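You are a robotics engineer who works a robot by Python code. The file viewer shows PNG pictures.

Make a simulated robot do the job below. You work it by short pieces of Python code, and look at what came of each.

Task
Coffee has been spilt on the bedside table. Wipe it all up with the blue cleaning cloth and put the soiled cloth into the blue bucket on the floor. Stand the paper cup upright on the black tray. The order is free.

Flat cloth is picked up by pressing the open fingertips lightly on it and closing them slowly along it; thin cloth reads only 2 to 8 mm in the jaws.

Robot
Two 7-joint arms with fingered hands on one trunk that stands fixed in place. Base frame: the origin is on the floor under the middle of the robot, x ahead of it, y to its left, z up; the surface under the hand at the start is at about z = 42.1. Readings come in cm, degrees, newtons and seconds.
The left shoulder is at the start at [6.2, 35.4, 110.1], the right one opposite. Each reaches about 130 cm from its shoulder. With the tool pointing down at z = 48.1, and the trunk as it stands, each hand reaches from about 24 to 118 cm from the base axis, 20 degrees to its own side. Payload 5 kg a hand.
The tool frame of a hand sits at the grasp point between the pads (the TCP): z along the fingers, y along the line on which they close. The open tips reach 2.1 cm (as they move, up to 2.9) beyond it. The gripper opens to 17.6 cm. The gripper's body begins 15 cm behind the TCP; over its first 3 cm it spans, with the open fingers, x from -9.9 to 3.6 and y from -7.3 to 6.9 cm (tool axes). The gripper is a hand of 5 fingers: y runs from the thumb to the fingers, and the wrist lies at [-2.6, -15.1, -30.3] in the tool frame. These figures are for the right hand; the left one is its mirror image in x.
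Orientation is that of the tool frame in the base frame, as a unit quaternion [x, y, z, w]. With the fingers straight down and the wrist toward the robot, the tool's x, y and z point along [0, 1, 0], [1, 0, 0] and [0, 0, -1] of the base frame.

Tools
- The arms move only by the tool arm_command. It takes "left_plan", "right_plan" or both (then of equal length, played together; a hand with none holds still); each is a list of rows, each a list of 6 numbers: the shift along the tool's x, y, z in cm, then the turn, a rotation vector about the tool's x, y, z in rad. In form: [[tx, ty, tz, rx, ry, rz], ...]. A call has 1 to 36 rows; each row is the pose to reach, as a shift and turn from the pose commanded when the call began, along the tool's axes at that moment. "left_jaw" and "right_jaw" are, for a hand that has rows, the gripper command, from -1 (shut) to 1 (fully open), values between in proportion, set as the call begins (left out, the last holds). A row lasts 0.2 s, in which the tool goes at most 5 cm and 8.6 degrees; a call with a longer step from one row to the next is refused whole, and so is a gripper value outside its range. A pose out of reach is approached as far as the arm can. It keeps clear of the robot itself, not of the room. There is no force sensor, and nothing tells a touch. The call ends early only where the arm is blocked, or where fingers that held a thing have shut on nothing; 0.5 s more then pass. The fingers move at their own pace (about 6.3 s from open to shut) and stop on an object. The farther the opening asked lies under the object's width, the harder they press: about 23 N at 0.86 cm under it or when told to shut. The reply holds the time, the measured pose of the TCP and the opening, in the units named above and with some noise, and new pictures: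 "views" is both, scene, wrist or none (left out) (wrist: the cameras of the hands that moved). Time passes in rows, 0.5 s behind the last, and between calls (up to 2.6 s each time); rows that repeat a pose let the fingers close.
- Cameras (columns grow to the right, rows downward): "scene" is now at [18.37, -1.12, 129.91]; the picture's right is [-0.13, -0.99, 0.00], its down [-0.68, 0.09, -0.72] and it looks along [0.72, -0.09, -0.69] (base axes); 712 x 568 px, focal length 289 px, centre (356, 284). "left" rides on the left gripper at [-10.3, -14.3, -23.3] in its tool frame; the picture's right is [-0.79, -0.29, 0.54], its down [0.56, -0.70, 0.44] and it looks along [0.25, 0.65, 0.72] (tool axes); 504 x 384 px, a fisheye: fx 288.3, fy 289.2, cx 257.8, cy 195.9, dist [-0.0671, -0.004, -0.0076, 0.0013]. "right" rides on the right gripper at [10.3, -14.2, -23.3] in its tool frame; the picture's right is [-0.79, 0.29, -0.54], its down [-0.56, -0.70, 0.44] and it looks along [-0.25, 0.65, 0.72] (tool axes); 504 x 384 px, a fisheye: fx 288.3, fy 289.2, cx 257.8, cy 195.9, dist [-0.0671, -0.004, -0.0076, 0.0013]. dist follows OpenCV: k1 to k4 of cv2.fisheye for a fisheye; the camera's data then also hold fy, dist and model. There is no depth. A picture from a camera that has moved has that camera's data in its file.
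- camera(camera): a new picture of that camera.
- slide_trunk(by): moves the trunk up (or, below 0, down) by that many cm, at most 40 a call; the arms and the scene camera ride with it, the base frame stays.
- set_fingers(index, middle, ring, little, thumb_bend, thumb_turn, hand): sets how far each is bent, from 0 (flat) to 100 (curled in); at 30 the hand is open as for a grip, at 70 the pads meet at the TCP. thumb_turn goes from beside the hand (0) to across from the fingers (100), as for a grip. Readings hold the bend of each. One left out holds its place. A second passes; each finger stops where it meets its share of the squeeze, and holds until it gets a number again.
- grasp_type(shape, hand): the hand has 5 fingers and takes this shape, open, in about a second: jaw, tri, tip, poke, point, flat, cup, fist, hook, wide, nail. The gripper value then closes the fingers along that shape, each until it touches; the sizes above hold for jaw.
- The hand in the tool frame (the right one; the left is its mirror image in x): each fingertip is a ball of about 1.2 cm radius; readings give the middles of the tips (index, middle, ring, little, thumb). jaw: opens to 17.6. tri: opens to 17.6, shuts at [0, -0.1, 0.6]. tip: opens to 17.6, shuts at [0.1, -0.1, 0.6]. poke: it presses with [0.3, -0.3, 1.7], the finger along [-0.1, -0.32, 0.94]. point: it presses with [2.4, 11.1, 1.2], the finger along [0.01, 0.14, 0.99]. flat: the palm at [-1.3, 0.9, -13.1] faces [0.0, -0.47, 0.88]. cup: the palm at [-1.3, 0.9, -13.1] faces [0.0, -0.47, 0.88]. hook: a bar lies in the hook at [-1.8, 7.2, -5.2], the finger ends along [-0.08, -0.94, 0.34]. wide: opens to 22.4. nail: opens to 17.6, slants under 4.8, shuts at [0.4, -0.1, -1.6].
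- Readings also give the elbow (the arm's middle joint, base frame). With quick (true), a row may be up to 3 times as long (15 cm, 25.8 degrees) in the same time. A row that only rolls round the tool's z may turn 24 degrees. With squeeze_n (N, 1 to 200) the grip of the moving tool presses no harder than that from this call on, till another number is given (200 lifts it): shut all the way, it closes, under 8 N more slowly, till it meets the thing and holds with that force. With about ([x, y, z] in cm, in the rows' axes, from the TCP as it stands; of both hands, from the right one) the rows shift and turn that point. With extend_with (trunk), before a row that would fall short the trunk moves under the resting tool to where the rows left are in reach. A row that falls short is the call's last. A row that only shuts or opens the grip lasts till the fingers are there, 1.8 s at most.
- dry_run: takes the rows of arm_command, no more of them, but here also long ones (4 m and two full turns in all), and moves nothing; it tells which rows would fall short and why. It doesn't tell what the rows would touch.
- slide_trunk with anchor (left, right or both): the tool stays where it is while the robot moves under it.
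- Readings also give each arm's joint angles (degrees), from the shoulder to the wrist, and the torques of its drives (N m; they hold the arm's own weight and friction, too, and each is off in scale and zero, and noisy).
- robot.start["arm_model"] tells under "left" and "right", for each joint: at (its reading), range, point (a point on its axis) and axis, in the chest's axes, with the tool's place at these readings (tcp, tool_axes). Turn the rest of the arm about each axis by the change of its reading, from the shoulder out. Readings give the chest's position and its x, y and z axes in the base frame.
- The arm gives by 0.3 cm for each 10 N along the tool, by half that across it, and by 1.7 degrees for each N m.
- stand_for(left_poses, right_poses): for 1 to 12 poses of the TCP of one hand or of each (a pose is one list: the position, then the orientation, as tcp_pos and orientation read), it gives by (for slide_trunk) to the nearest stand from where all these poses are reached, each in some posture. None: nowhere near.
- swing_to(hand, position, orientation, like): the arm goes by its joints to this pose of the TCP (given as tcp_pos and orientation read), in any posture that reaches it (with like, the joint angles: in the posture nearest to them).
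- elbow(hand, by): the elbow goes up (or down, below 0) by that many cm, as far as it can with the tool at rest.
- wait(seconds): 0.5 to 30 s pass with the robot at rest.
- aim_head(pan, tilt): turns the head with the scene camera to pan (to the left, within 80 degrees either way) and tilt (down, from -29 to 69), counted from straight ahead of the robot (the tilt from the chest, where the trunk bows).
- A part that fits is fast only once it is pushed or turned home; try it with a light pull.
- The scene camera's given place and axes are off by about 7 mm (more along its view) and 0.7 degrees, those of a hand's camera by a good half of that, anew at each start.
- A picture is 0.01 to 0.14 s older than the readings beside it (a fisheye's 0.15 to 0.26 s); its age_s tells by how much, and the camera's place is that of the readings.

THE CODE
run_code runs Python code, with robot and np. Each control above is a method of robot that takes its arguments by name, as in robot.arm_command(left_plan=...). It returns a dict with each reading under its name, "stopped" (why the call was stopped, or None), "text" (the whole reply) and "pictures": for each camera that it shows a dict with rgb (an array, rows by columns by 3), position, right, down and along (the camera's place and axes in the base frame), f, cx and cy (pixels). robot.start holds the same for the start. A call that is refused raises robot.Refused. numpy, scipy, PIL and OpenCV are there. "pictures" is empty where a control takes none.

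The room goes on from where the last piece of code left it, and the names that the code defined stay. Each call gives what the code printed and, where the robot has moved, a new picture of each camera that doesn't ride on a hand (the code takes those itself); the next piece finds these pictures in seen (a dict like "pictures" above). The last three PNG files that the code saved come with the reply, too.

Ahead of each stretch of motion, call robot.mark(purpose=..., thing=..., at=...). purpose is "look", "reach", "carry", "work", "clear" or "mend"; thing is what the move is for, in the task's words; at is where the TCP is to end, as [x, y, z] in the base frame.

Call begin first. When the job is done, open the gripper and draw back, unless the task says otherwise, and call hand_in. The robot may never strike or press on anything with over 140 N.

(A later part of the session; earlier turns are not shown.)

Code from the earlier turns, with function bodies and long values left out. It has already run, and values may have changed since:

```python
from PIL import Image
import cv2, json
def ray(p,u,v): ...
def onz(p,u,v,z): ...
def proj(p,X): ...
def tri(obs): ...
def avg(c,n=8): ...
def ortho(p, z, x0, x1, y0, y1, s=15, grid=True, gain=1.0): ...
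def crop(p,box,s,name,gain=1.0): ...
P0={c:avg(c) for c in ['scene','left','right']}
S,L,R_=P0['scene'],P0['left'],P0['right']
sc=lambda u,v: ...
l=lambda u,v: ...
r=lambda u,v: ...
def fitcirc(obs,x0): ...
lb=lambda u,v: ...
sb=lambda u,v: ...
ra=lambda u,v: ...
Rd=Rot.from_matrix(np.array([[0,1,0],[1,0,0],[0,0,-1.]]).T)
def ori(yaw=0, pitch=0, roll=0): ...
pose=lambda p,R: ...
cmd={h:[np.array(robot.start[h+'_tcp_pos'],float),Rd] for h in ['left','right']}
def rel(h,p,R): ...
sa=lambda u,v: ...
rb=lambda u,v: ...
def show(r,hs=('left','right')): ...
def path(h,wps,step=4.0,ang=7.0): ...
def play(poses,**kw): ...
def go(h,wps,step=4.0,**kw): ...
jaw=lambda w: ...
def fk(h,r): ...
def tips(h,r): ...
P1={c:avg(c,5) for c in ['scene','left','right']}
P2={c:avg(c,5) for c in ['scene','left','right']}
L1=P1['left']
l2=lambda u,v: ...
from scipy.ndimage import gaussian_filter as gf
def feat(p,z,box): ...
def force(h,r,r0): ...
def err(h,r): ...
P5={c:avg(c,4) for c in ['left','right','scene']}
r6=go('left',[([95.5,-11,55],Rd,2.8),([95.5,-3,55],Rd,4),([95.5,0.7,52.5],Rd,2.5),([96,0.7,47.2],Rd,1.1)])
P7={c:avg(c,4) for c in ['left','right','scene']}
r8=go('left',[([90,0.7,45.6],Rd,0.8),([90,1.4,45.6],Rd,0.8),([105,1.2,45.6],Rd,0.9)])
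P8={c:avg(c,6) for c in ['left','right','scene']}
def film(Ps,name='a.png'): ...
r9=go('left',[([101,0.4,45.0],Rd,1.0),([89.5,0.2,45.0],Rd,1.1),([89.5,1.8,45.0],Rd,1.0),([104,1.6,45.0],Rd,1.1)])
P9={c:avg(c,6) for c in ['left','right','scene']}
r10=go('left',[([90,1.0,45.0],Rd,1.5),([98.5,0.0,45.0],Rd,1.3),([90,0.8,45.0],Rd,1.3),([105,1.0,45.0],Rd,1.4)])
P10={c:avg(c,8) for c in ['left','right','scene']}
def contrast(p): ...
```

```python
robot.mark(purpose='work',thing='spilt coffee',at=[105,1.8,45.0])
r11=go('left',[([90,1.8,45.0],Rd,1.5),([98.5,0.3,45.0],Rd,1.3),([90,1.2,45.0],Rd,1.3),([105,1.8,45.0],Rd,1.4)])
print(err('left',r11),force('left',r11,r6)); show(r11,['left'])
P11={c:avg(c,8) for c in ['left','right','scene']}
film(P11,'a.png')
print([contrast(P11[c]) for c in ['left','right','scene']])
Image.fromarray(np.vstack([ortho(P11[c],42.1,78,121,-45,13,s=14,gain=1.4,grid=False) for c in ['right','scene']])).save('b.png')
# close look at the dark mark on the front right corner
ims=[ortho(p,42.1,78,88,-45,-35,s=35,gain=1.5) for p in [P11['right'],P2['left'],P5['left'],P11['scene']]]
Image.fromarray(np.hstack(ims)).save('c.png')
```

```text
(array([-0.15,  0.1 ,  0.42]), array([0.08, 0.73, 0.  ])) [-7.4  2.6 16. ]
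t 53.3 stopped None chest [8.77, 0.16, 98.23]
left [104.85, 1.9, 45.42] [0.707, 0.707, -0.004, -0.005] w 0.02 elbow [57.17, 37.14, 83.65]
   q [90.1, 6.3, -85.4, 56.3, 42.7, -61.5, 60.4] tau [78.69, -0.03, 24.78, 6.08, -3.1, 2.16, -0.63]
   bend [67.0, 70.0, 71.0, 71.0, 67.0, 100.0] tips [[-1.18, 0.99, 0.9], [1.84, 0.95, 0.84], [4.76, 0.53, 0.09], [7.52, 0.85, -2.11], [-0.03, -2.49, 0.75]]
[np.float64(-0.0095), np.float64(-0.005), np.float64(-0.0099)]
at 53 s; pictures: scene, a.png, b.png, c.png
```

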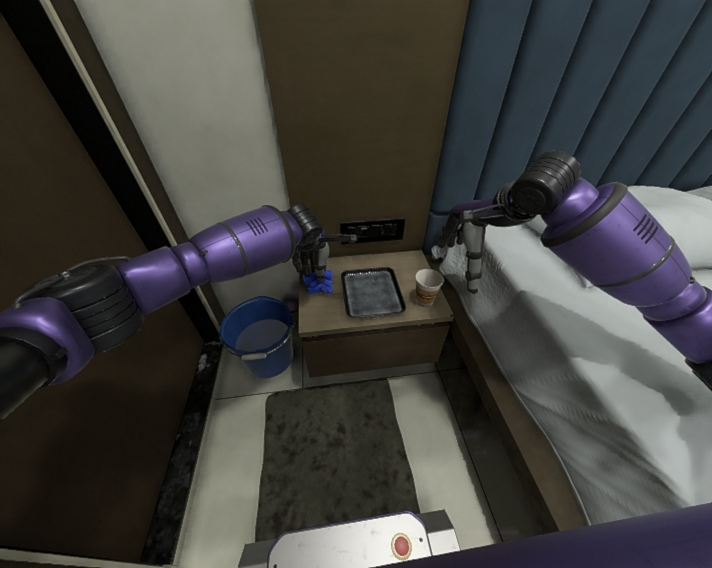

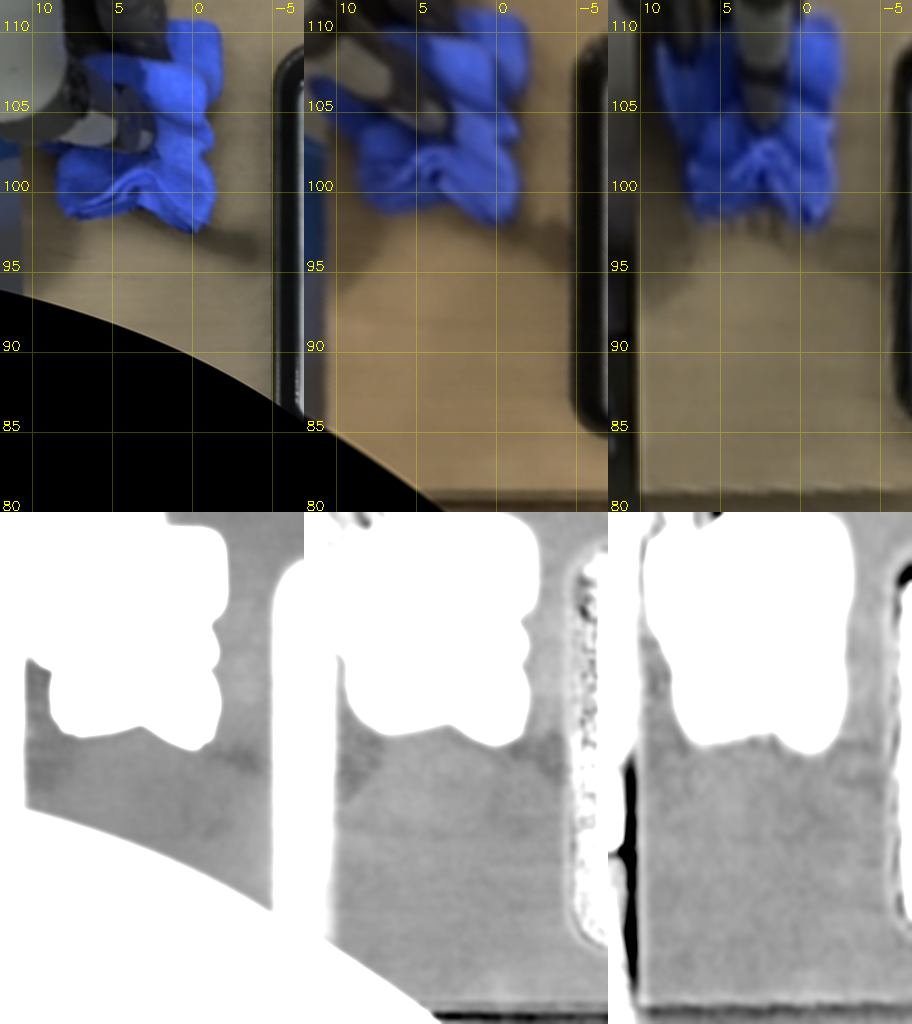

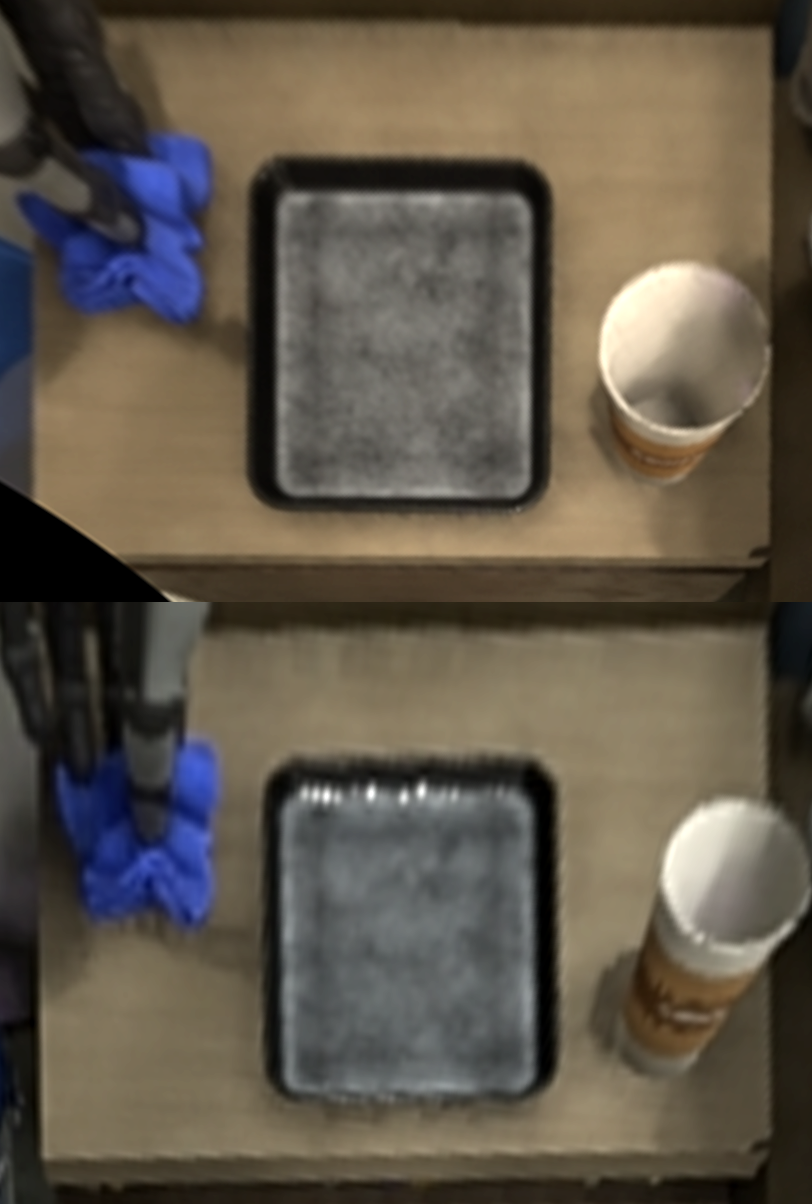

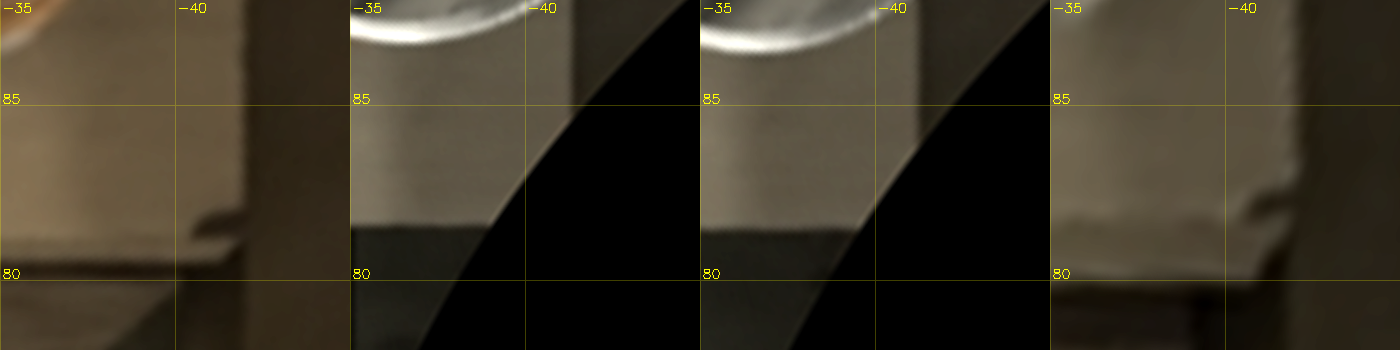

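```python
for u,v in [(233,352),(215,440),(195,545),(170,530),(195,430),(214,352)]: print((u,v),onz(S,u,v,0).round(1))
for nm,X in [('corner',[81.6,-41.1,42.1]),('coffee',[93.8,1.6,42.1]),('wood',[84,-39,42.1])]:
    for p in [R_,S]:
        u,v=proj(p,X)[0].round().astype(int); w=p['rgb'][v-1:v+2,u-1:u+2].reshape(-1,3); print(nm,w[w.astype(int).sum(1).argmin()])
d=robot.dry_run(left_plan=[rel('left',[104,5,52],Rd),rel('left',[103,29,48],Rd),rel('left',[103,29,26],Rd)]);print(d)
Image.fromarray(np.hstack([ortho(c,23,82,125,8,52,s=10,gain=1.6) for c in [L,L1,P11['scene']]])).save('a.png')
crop(P1['scene'],(0,0,320,568),2,'b.png',2.5)
```

```text
(233, 352) [110.5  51.7   0. ]
(215, 440) [67.6 51.5  0. ]
(195, 545) [34.8 50.8  0. ]
(170, 530) [39.9 60.4  0. ]
(195, 430) [72.8 60.8  0. ]
(214, 352) [111.7  61.6   0. ]
corner [26 19 12]
corner [27 22 14]
coffee [45 21  5]
coffee [43 26 12]
wood [69 57 42]
wood [61 55 42]
{'stopped': None, 'text': 'every row is in reach\nleft fingertips at the last pose, as now bent (base frame): [[103.9, 27.8, 25.1], [103.9, 30.9, 25.2], [103.4, 33.8, 25.9], [103.8, 36.5, 28.1], [100.4, 29.0, 25.3]]', 'every row is in reach': '', 'left fingertips at the last pose, as now bent (base frame)': [[103.9, 27.8, 25.1], [103.9, 30.9, 25.2], [103.4, 33.8, 25.9], [103.8, 36.5, 28.1], [100.4, 29.0, 25.3]], 'pictures': {}}
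at 53 s; pictures: scene, a.png, b.png
```

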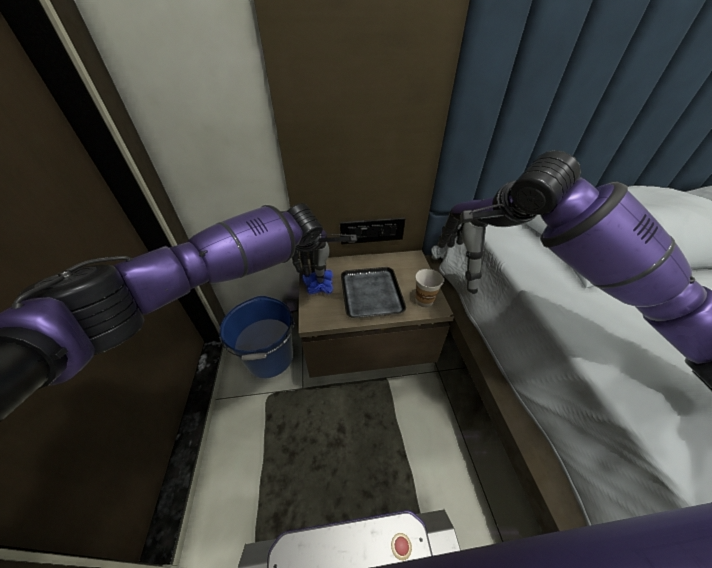

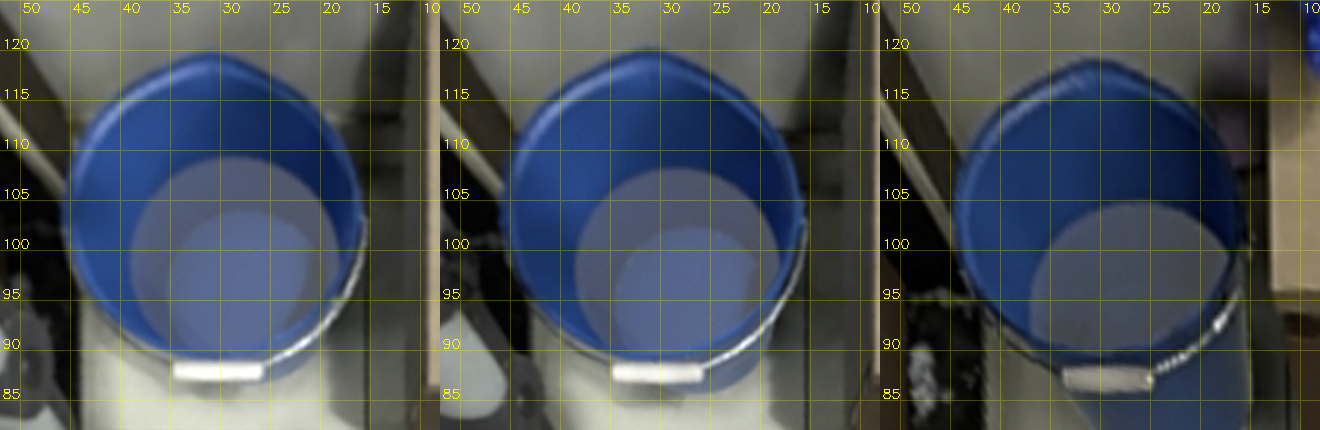

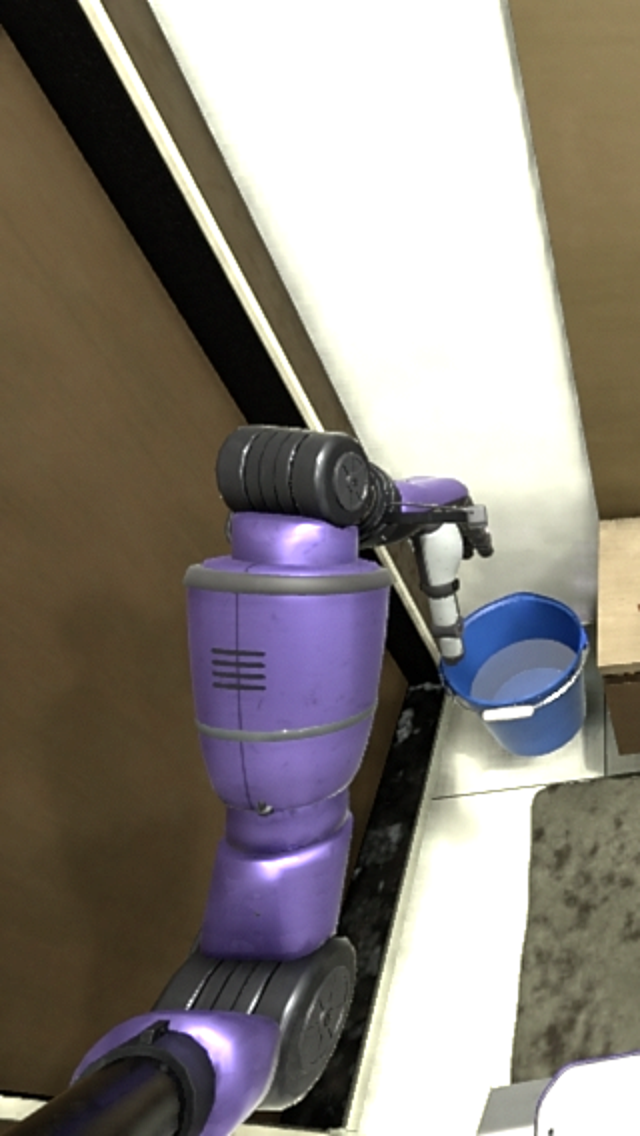

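```python
robot.mark(purpose='carry',thing='soiled cloth',at=[104,29,26])
r12=go('left',[([104.8,2.2,49],Rd,1.5),([104,9,54],Rd,3)])
show(r12,['left'])
r12=robot.elbow(hand='left',by=-17)
show(r12,['left'])
P12={c:avg(c,6) for c in ['left','right','scene']}
film(P12,'a.png');crop(P12['left'],(0,0,504,384),2,'b.png',1.4)
```

```text
t 55.0 stopped None chest [8.81, -0.08, 98.22]
left [104.02, 9.0, 53.86] [0.707, 0.707, 0.0, 0.002] w 0.02 elbow [56.88, 46.15, 87.64]
   q [94.3, 16.9, -84.0, 70.4, 45.6, -66.6, 60.5] tau [87.88, -0.51, 33.71, 9.96, -3.81, 2.76, -0.14]
   bend [67.0, 70.0, 71.0, 71.0, 67.0, 100.0] tips [[-1.18, 0.99, 0.9], [1.84, 0.95, 0.84], [4.76, 0.53, 0.09], [7.52, 0.85, -2.11], [-0.03, -2.49, 0.75]]
t 57.6 stopped None chest [8.78, -0.05, 98.24]
left [103.95, 9.05, 53.95] [0.707, 0.707, -0.002, 0.002] w 0.02 elbow [50.86, 34.67, 69.93]
   q [69.1, 1.0, -32.9, 70.0, 8.8, -81.7, 30.8] tau [80.88, -7.38, 15.79, 31.63, -1.8, 4.3, -0.01]
   bend [67.0, 70.0, 71.0, 71.0, 67.0, 100.0] tips [[-1.18, 0.99, 0.9], [1.84, 0.95, 0.84], [4.76, 0.53, 0.09], [7.52, 0.85, -2.11], [-0.03, -2.49, 0.75]]
at 58 s; pictures: scene, a.png, b.png
```

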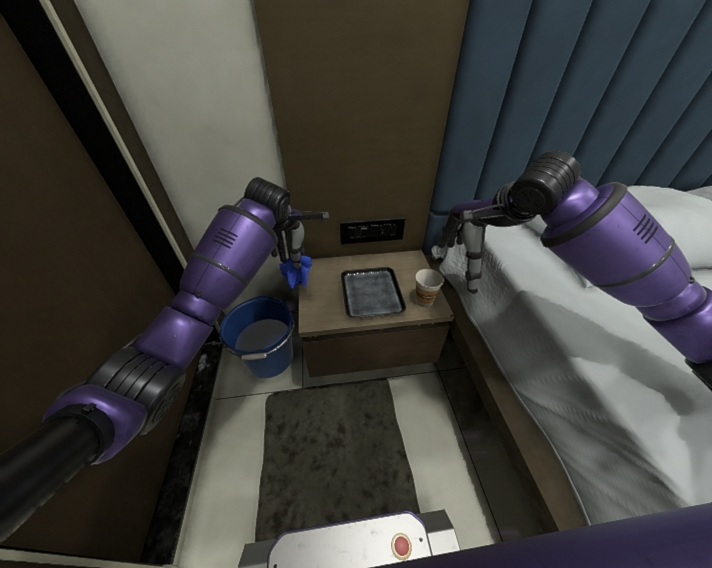

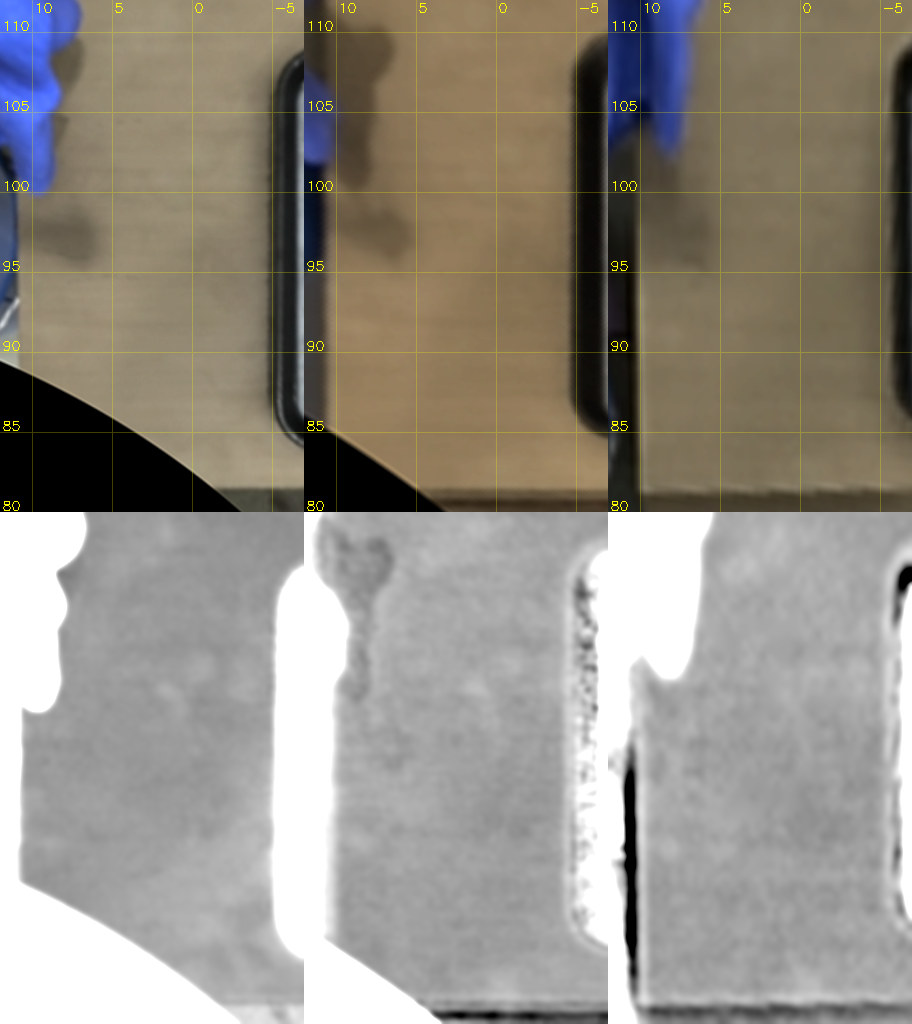

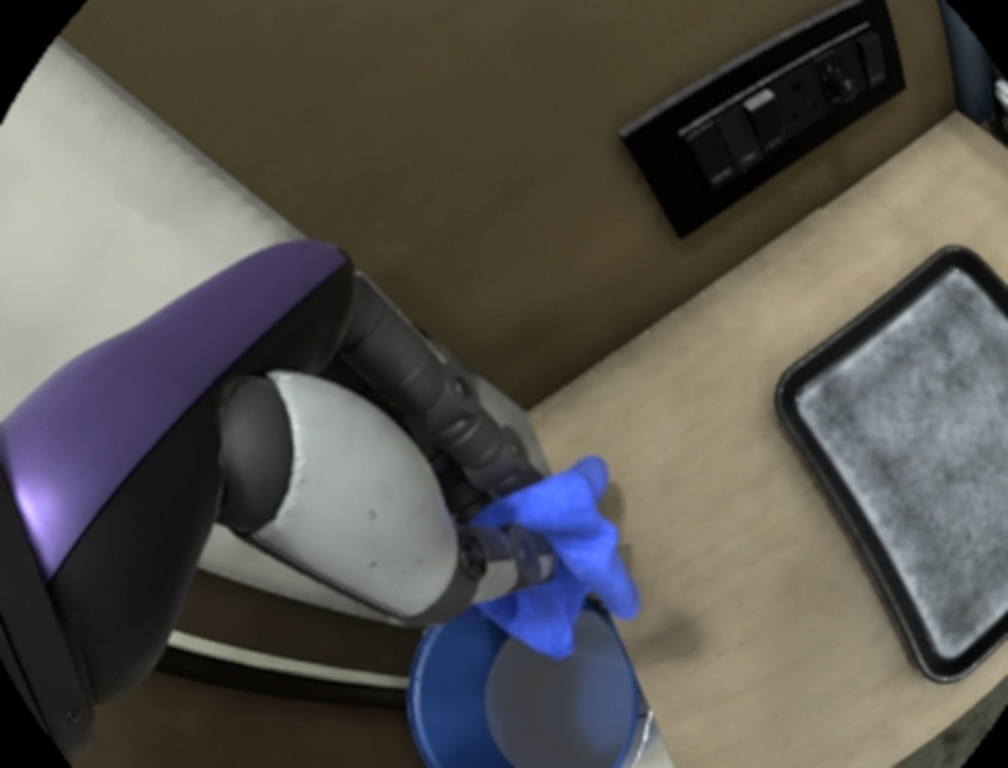

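```python
robot.mark(purpose='carry',thing='soiled cloth',at=[104.8,29,24])
r13=go('left',[([104.8,19,53],Rd,3.4),([104.8,26,48],Rd,4.3),([104.8,29,40],Rd,4.3),([104.8,29,24],Rd,2.7)])
show(r13,['left']);print(err('left',r13))
P13={c:avg(c,4) for c in ['left','right','scene']}
crop(P13['left'],(0,0,504,384),2,'a.png',1.4);crop(P13['scene'],(190,240,350,400),6,'b.png',1.5)
```

```text
t 62.1 stopped None chest [8.76, -0.05, 98.26]
left [104.8, 29.1, 23.82] [0.706, 0.708, -0.001, -0.001] w 0.02 elbow [44.48, 41.62, 62.63]
   q [58.0, 9.0, -27.9, 49.2, 12.7, -48.8, 19.3] tau [77.35, 2.34, 11.58, 33.9, -0.78, 4.7, -0.21]
   bend [67.0, 70.0, 71.0, 71.0, 67.0, 100.0] tips [[-1.18, 0.99, 0.9], [1.84, 0.95, 0.84], [4.76, 0.53, 0.09], [7.52, 0.85, -2.11], [-0.03, -2.49, 0.75]]
(array([ 0.  ,  0.1 , -0.18]), array([0.  , 0.16, 0.16]))
at 62 s; pictures: scene, a.png, b.png
```

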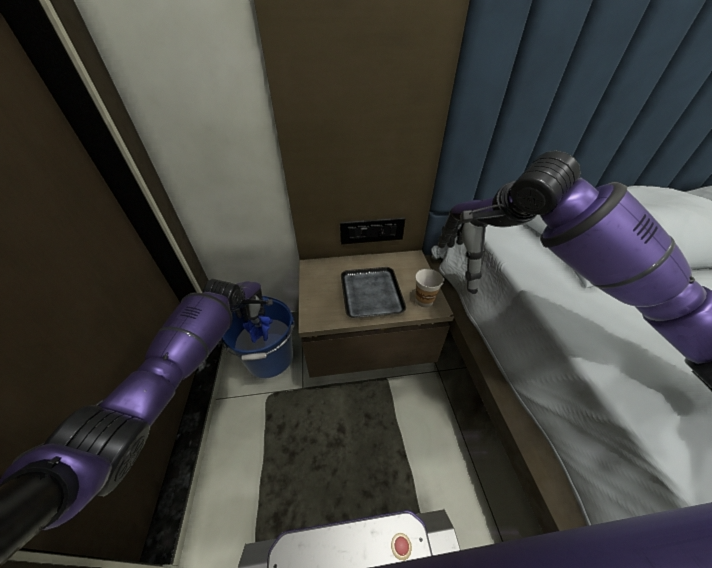

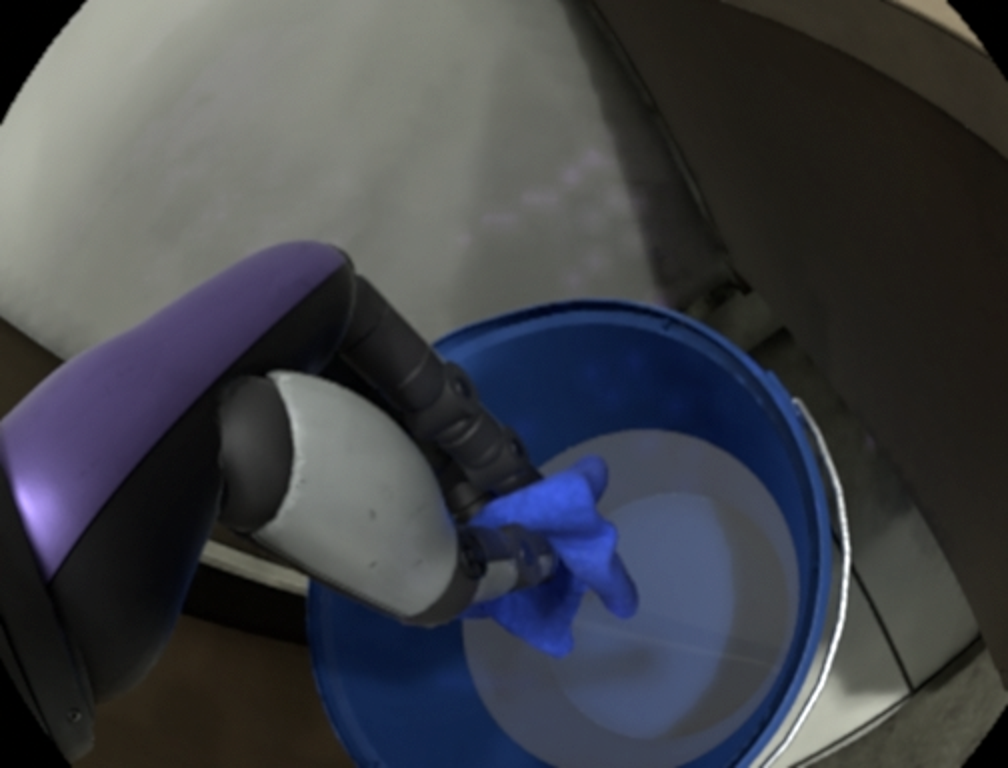

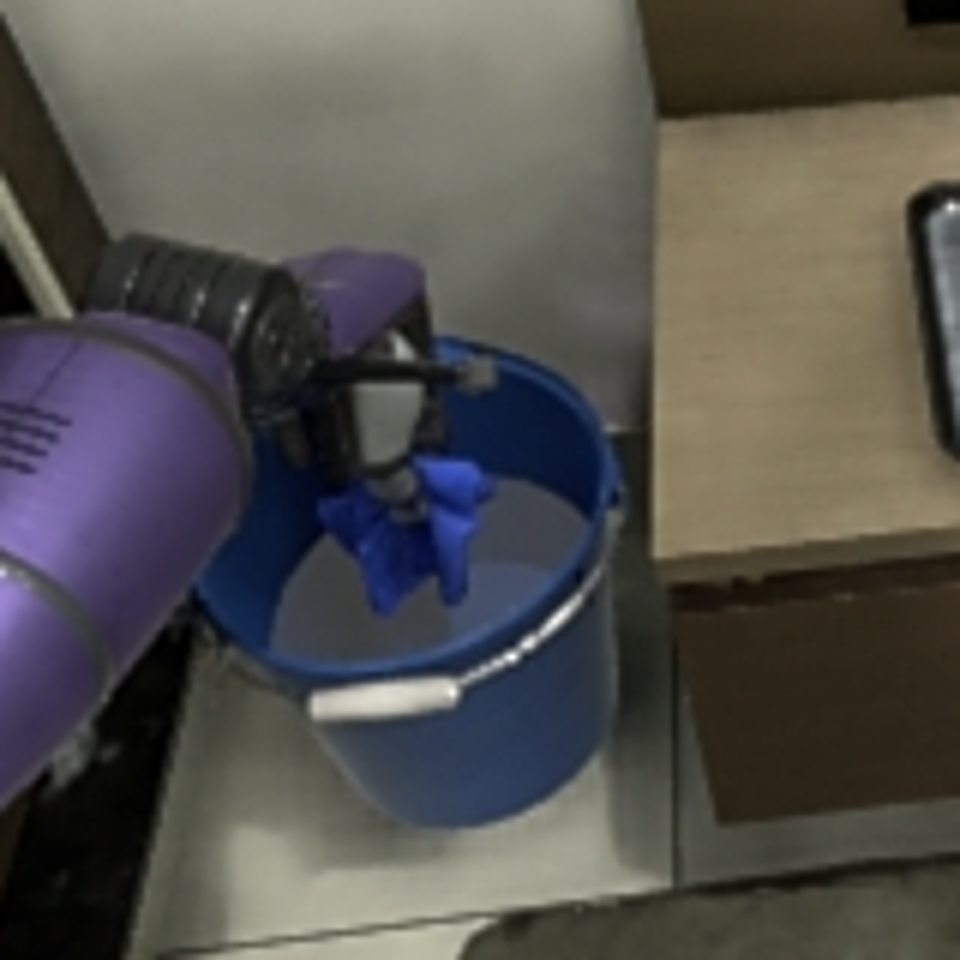

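```python
robot.mark(purpose='clear',thing='soiled cloth',at=[104.5,29,30])
p0=cmd['left'][0]
poses=[(p0.copy(),Rd)]*5+path('left',[([104.5,29,30],Rd,0.5)])
r14=play({'left':poses},left_jaw=jaw(9))
show(r14,['left'])
P14={c:avg(c,4) for c in ['left','right','scene']}
crop(P14['left'],(0,0,504,384),2,'a.png',1.4)
def circ(c,rad,n=36): 
    a=np.linspace(0,2*np.pi,n,endpoint=False); return np.stack([c[0]+rad*np.cos(a),c[1]+rad*np.sin(a),np.full(n,c[2])],1)
def overlay(p,sets,center,half=70,s=3,gain=1.2):
    u,v=proj(p,center)[0]; box=(int(u-half),int(v-half),int(u-half)+2*half,int(v-half)+2*half)
    a=np.clip(p['rgb'].astype(float)*gain,0,255).astype(np.uint8)
    im=np.array(Image.fromarray(a).crop(box).resize((int(2*half*s),int(2*half*s)),Image.BICUBIC))
    for X,col in sets:
        for uu,vv in proj(p,X): cv2.circle(im,(int((uu+.5-box[0])*s),int((vv+.5-box[1])*s)),1,col,-1)
    return im
sets=[(circ([89.3,-33.8,53.3],4.65),(255,0,0)),(circ([89.3,-33.8,42.1],3),(0,255,0))]
cc=[89.3,-33.8,51]
Image.fromarray(np.vstack([np.hstack([overlay(p,sets,cc) for p in [P2['left'],P5['left'],P7['left']]]),np.hstack([overlay(P14['right'],sets,cc,42,5),overlay(P14['scene'],sets,cc,30,7),overlay(S,sets,cc,30,7)])])).save('b.png')
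```

```text
t 67.9 stopped None chest [8.72, 0.03, 98.32]
left [104.47, 29.05, 30.03] [0.707, 0.707, -0.001, -0.001] w 9.09 elbow [43.94, 43.68, 62.9]
   q [57.6, 11.5, -28.2, 58.8, 13.7, -56.9, 20.6] tau [77.01, 3.24, 15.43, 33.87, -0.9, 4.72, -0.18]
   bend [50.0, 50.0, 49.0, 49.0, 49.0, 100.0] tips [[-1.0, 5.75, 0.69], [1.89, 5.82, 0.67], [4.87, 5.98, 0.13], [7.52, 6.18, -2.1], [0.03, -5.82, 0.52]]
at 68 s; pictures: scene, a.png, b.png
```

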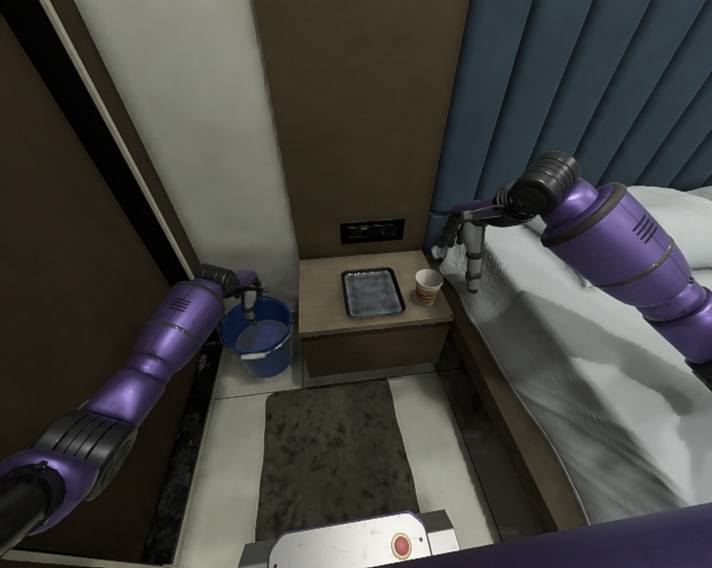

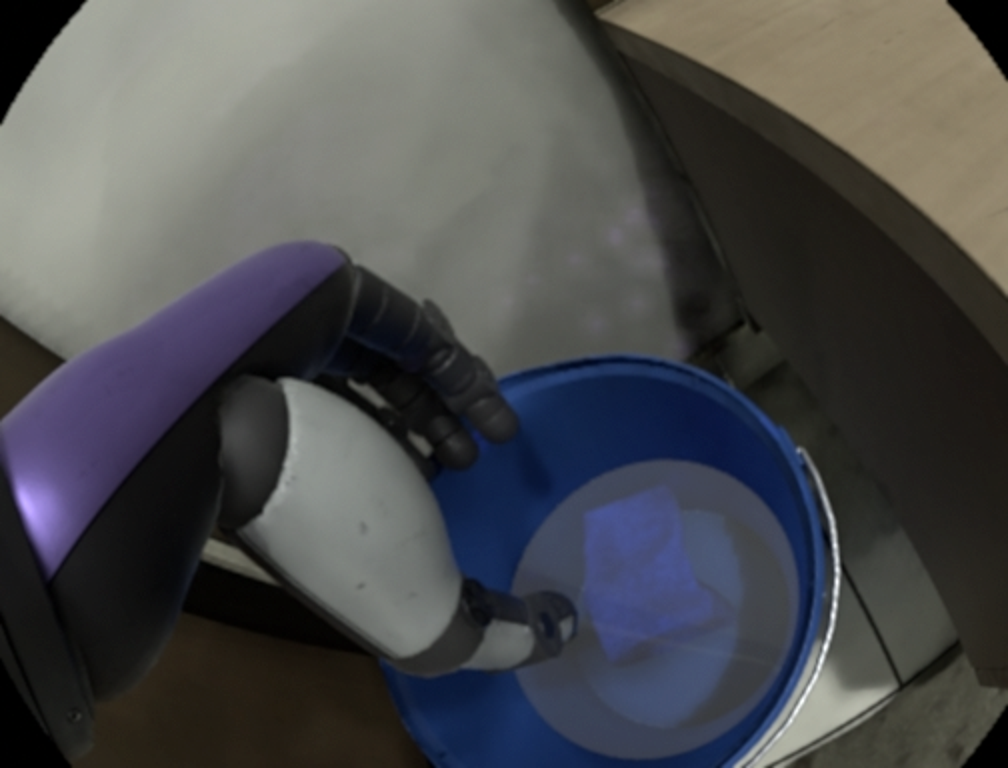

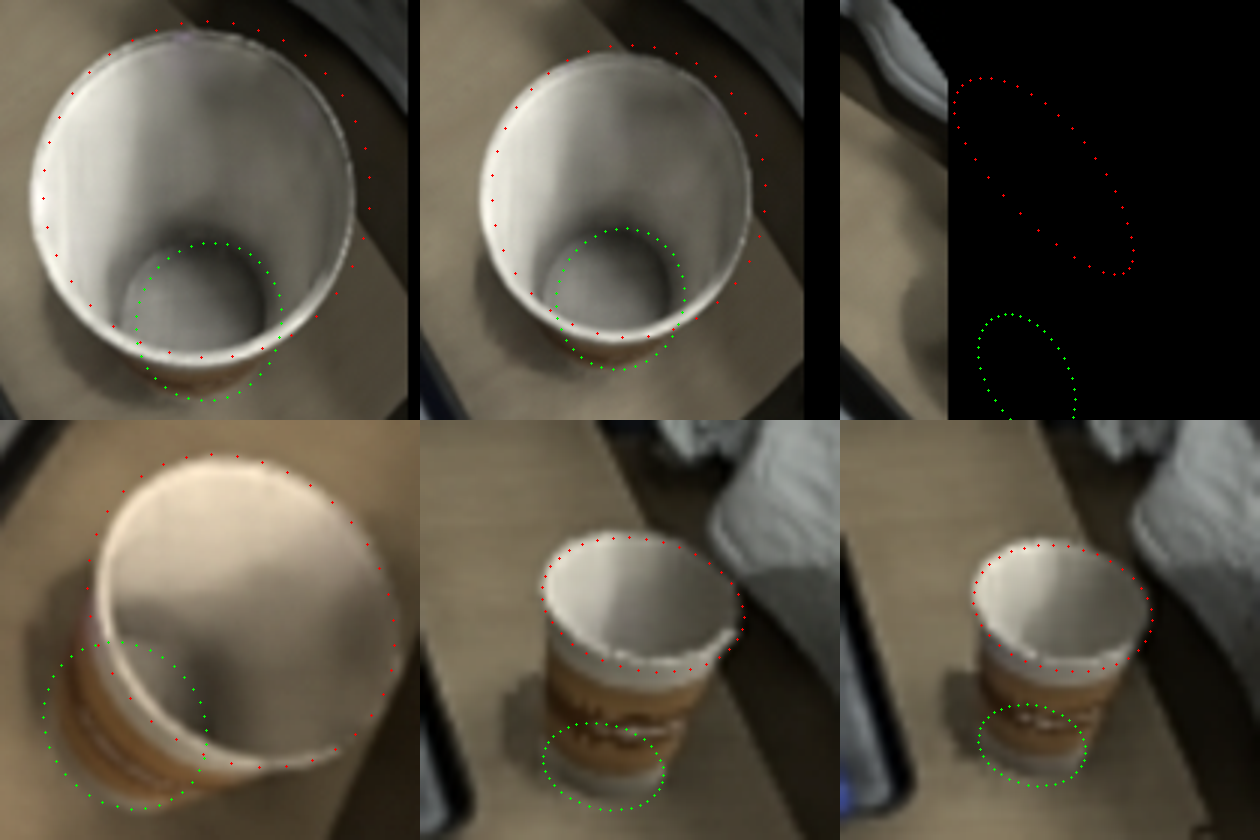

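```python
robot.mark(purpose='reach',thing='paper cup',at=[89.3,-33.7,51.3])
r15=robot.grasp_type(shape='tri',hand='right')
show(r15,['right'])
r15=play({'left':path('left',[([102,26.5,41],Rd,3.8),([98,22,51],Rd,4)]),'right':path('right',[([88.5,-34.3,60],Rd,2.1),([89.3,-33.7,57.5],Rd,1.4)])},right_jaw=jaw(13))
show(r15);print(tips('right',r15))
P15={c:avg(c,4) for c in ['left','right','scene']}
Image.fromarray(overlay(P15['right'],sets,cc,120,4,1.4)).save('a.png');crop(P15['scene'],(370,210,490,330),7,'b.png',1.5)
```

```text
t 68.8 stopped None chest [8.71, 0.02, 98.32]
right [83.0, -38.57, 63.89] [0.708, 0.706, -0.002, 0.0] w 17.42 elbow [37.06, -69.58, 73.67]
   q [60.9, 45.0, -33.0, 115.2, 40.5, -92.3, 40.6] tau [69.76, 12.58, 23.98, 17.39, -3.55, 4.22, -0.79]
   bend [31.0, 30.0, 94.0, 94.0, 30.0, 97.0] tips [[1.47, 9.93, 0.61], [-1.6, 10.0, 0.71], [-4.35, -1.22, -9.36], [-6.41, -1.6, -10.0], [-0.07, -10.22, 0.36]]
t 70.7 stopped None chest [8.78, 0.12, 98.33]
left [97.84, 22.17, 50.91] [0.706, 0.708, 0.003, 0.0] w 9.09 elbow [44.0, 44.6, 63.73]
   q [58.4, 12.4, -28.2, 87.1, 12.2, -84.7, 26.9] tau [74.25, 1.39, 17.12, 32.88, -2.02, 5.15, 0.08]
   bend [50.0, 50.0, 49.0, 49.0, 49.0, 100.0] tips [[-1.0, 5.75, 0.69], [1.89, 5.82, 0.67], [4.87, 5.98, 0.13], [7.52, 6.18, -2.1], [0.03, -5.82, 0.52]]
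right [89.26, -33.53, 57.54] [0.707, 0.707, -0.002, 0.0] w 13.07 elbow [40.38, -63.2, 70.81]
   q [61.9, 37.0, -38.3, 104.8, 33.3, -86.7, 39.3] tau [59.81, 8.23, 21.15, 22.26, -3.25, 4.53, -0.38]
   bend [40.0, 41.0, 95.0, 96.0, 40.0, 99.0] tips [[1.54, 7.65, 0.73], [-1.6, 7.73, 0.73], [-4.34, -1.23, -9.65], [-6.35, -1.37, -10.73], [-0.04, -7.85, 0.5]]
[[ 96.91 -31.99  56.78]
 [ 96.99 -35.13  56.79]
 [ 88.06 -37.84  67.21]
 [ 87.92 -39.85  68.29]
 [ 81.41 -33.57  57.06]]
at 71 s; pictures: scene, a.png, b.png
```

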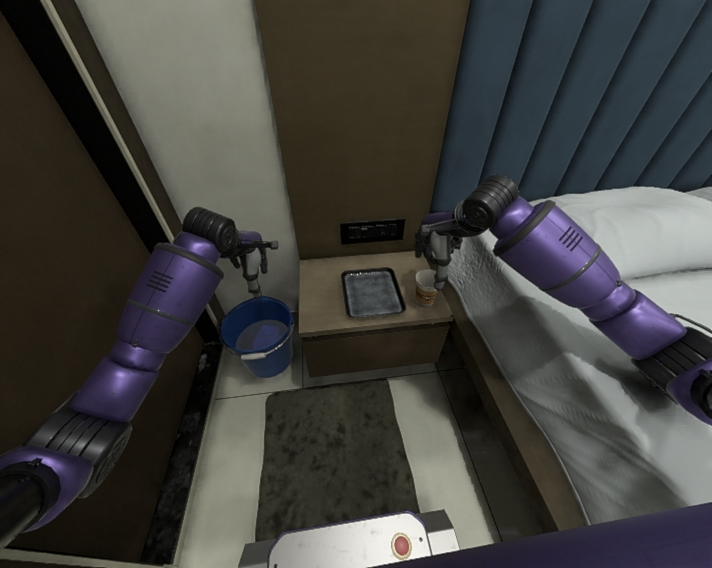

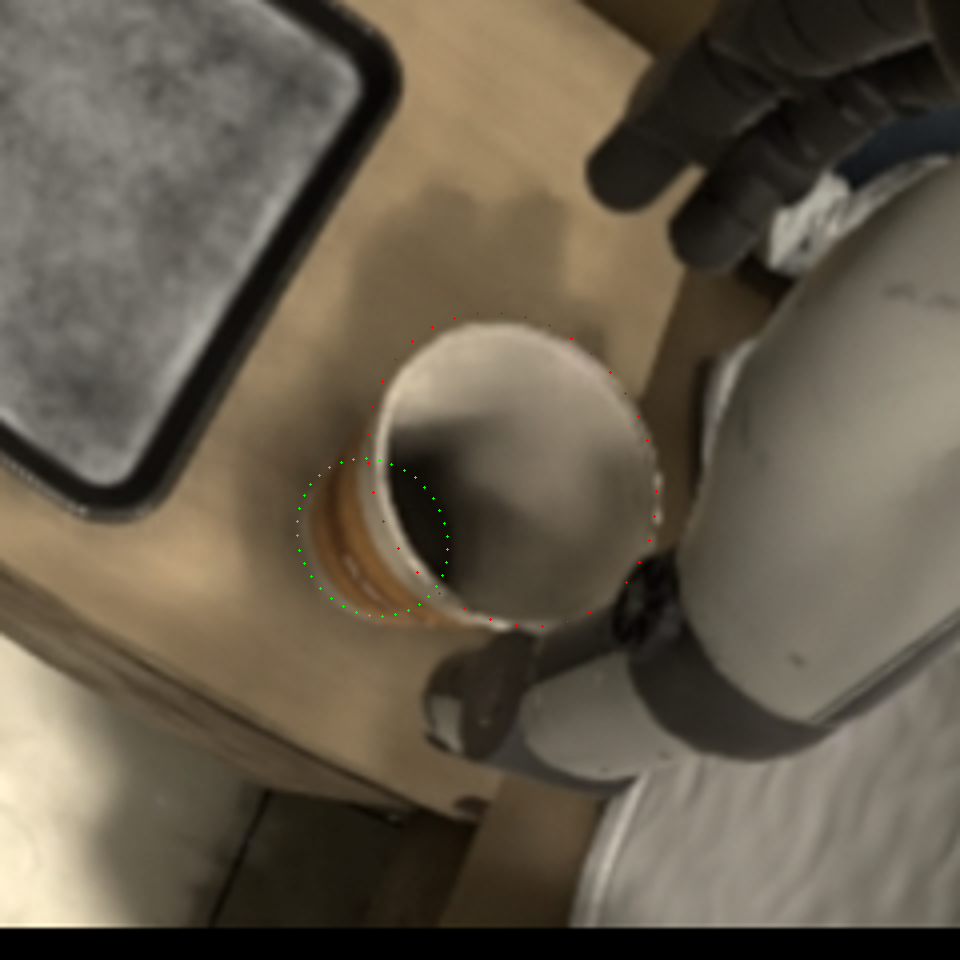

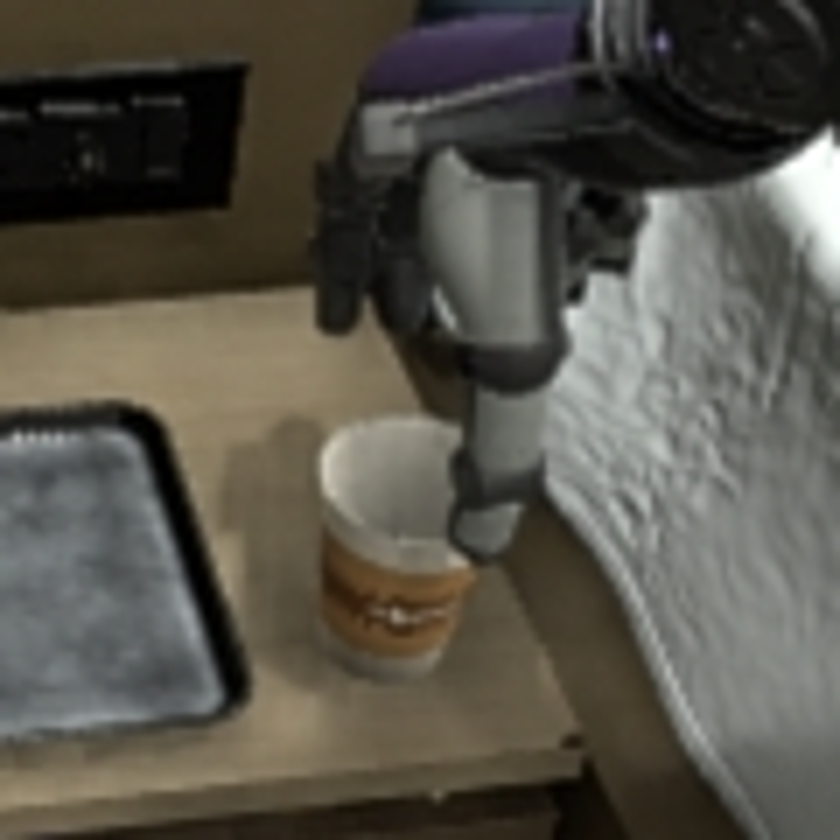

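```python
robot.mark(purpose='reach',thing='paper cup',at=[89.25,-33.85,51.8])
r16=go('right',[([89.25,-33.85,51.8],Rd,1.5)])
print(err('right',r16),r16['right_elbow'])
r16=play({'right':[(cmd['right'][0].copy(),Rd)]*4},right_jaw=-1,squeeze_n=3)
show(r16,['right']);print(tips('right',r16))
P16={c:avg(c,4) for c in ['right','scene']}
Image.fromarray(overlay(P16['right'],sets,cc,110,4,1.6)).save('a.png');crop(P16['scene'],(370,210,490,330),7,'b.png',1.5)
```

```text
STOPPED stopped in row 3 (right hand): the arm was blocked; the commanded pose is now the measured one
(array([0., 0., 0.]), array([0., 0., 0.])) [38.42, -65.65, 70.64]
STOPPED stopped in row 2 (right hand): the arm was blocked; the commanded pose is now the measured one
t 73.1 stopped stopped in row 2 (right hand): the arm was blocked; the commanded pose is now the measured one chest [8.68, 0.0, 98.42]
right [88.76, -34.25, 59.59] [0.711, 0.702, 0.024, 0.032] w 10.32 elbow [39.01, -65.46, 71.65]
   q [61.2, 39.9, -38.9, 109.9, 30.9, -85.4, 42.6] tau [74.98, 6.32, 21.71, 21.96, -3.01, 5.06, -0.09]
   bend [48.0, 48.0, 95.0, 96.0, 45.0, 99.0] tips [[1.46, 6.21, 0.67], [-1.44, 6.15, 0.63], [-4.34, -1.23, -9.65], [-6.35, -1.37, -10.73], [-0.05, -6.73, 0.56]]
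[[ 95.02 -32.87  59.4 ]
 [ 94.92 -35.77  59.46]
 [ 86.71 -38.46  69.16]
 [ 86.46 -40.46  70.25]
 [ 82.1  -34.22  58.5 ]]
at 76 s; pictures: scene, a.png, b.png
```

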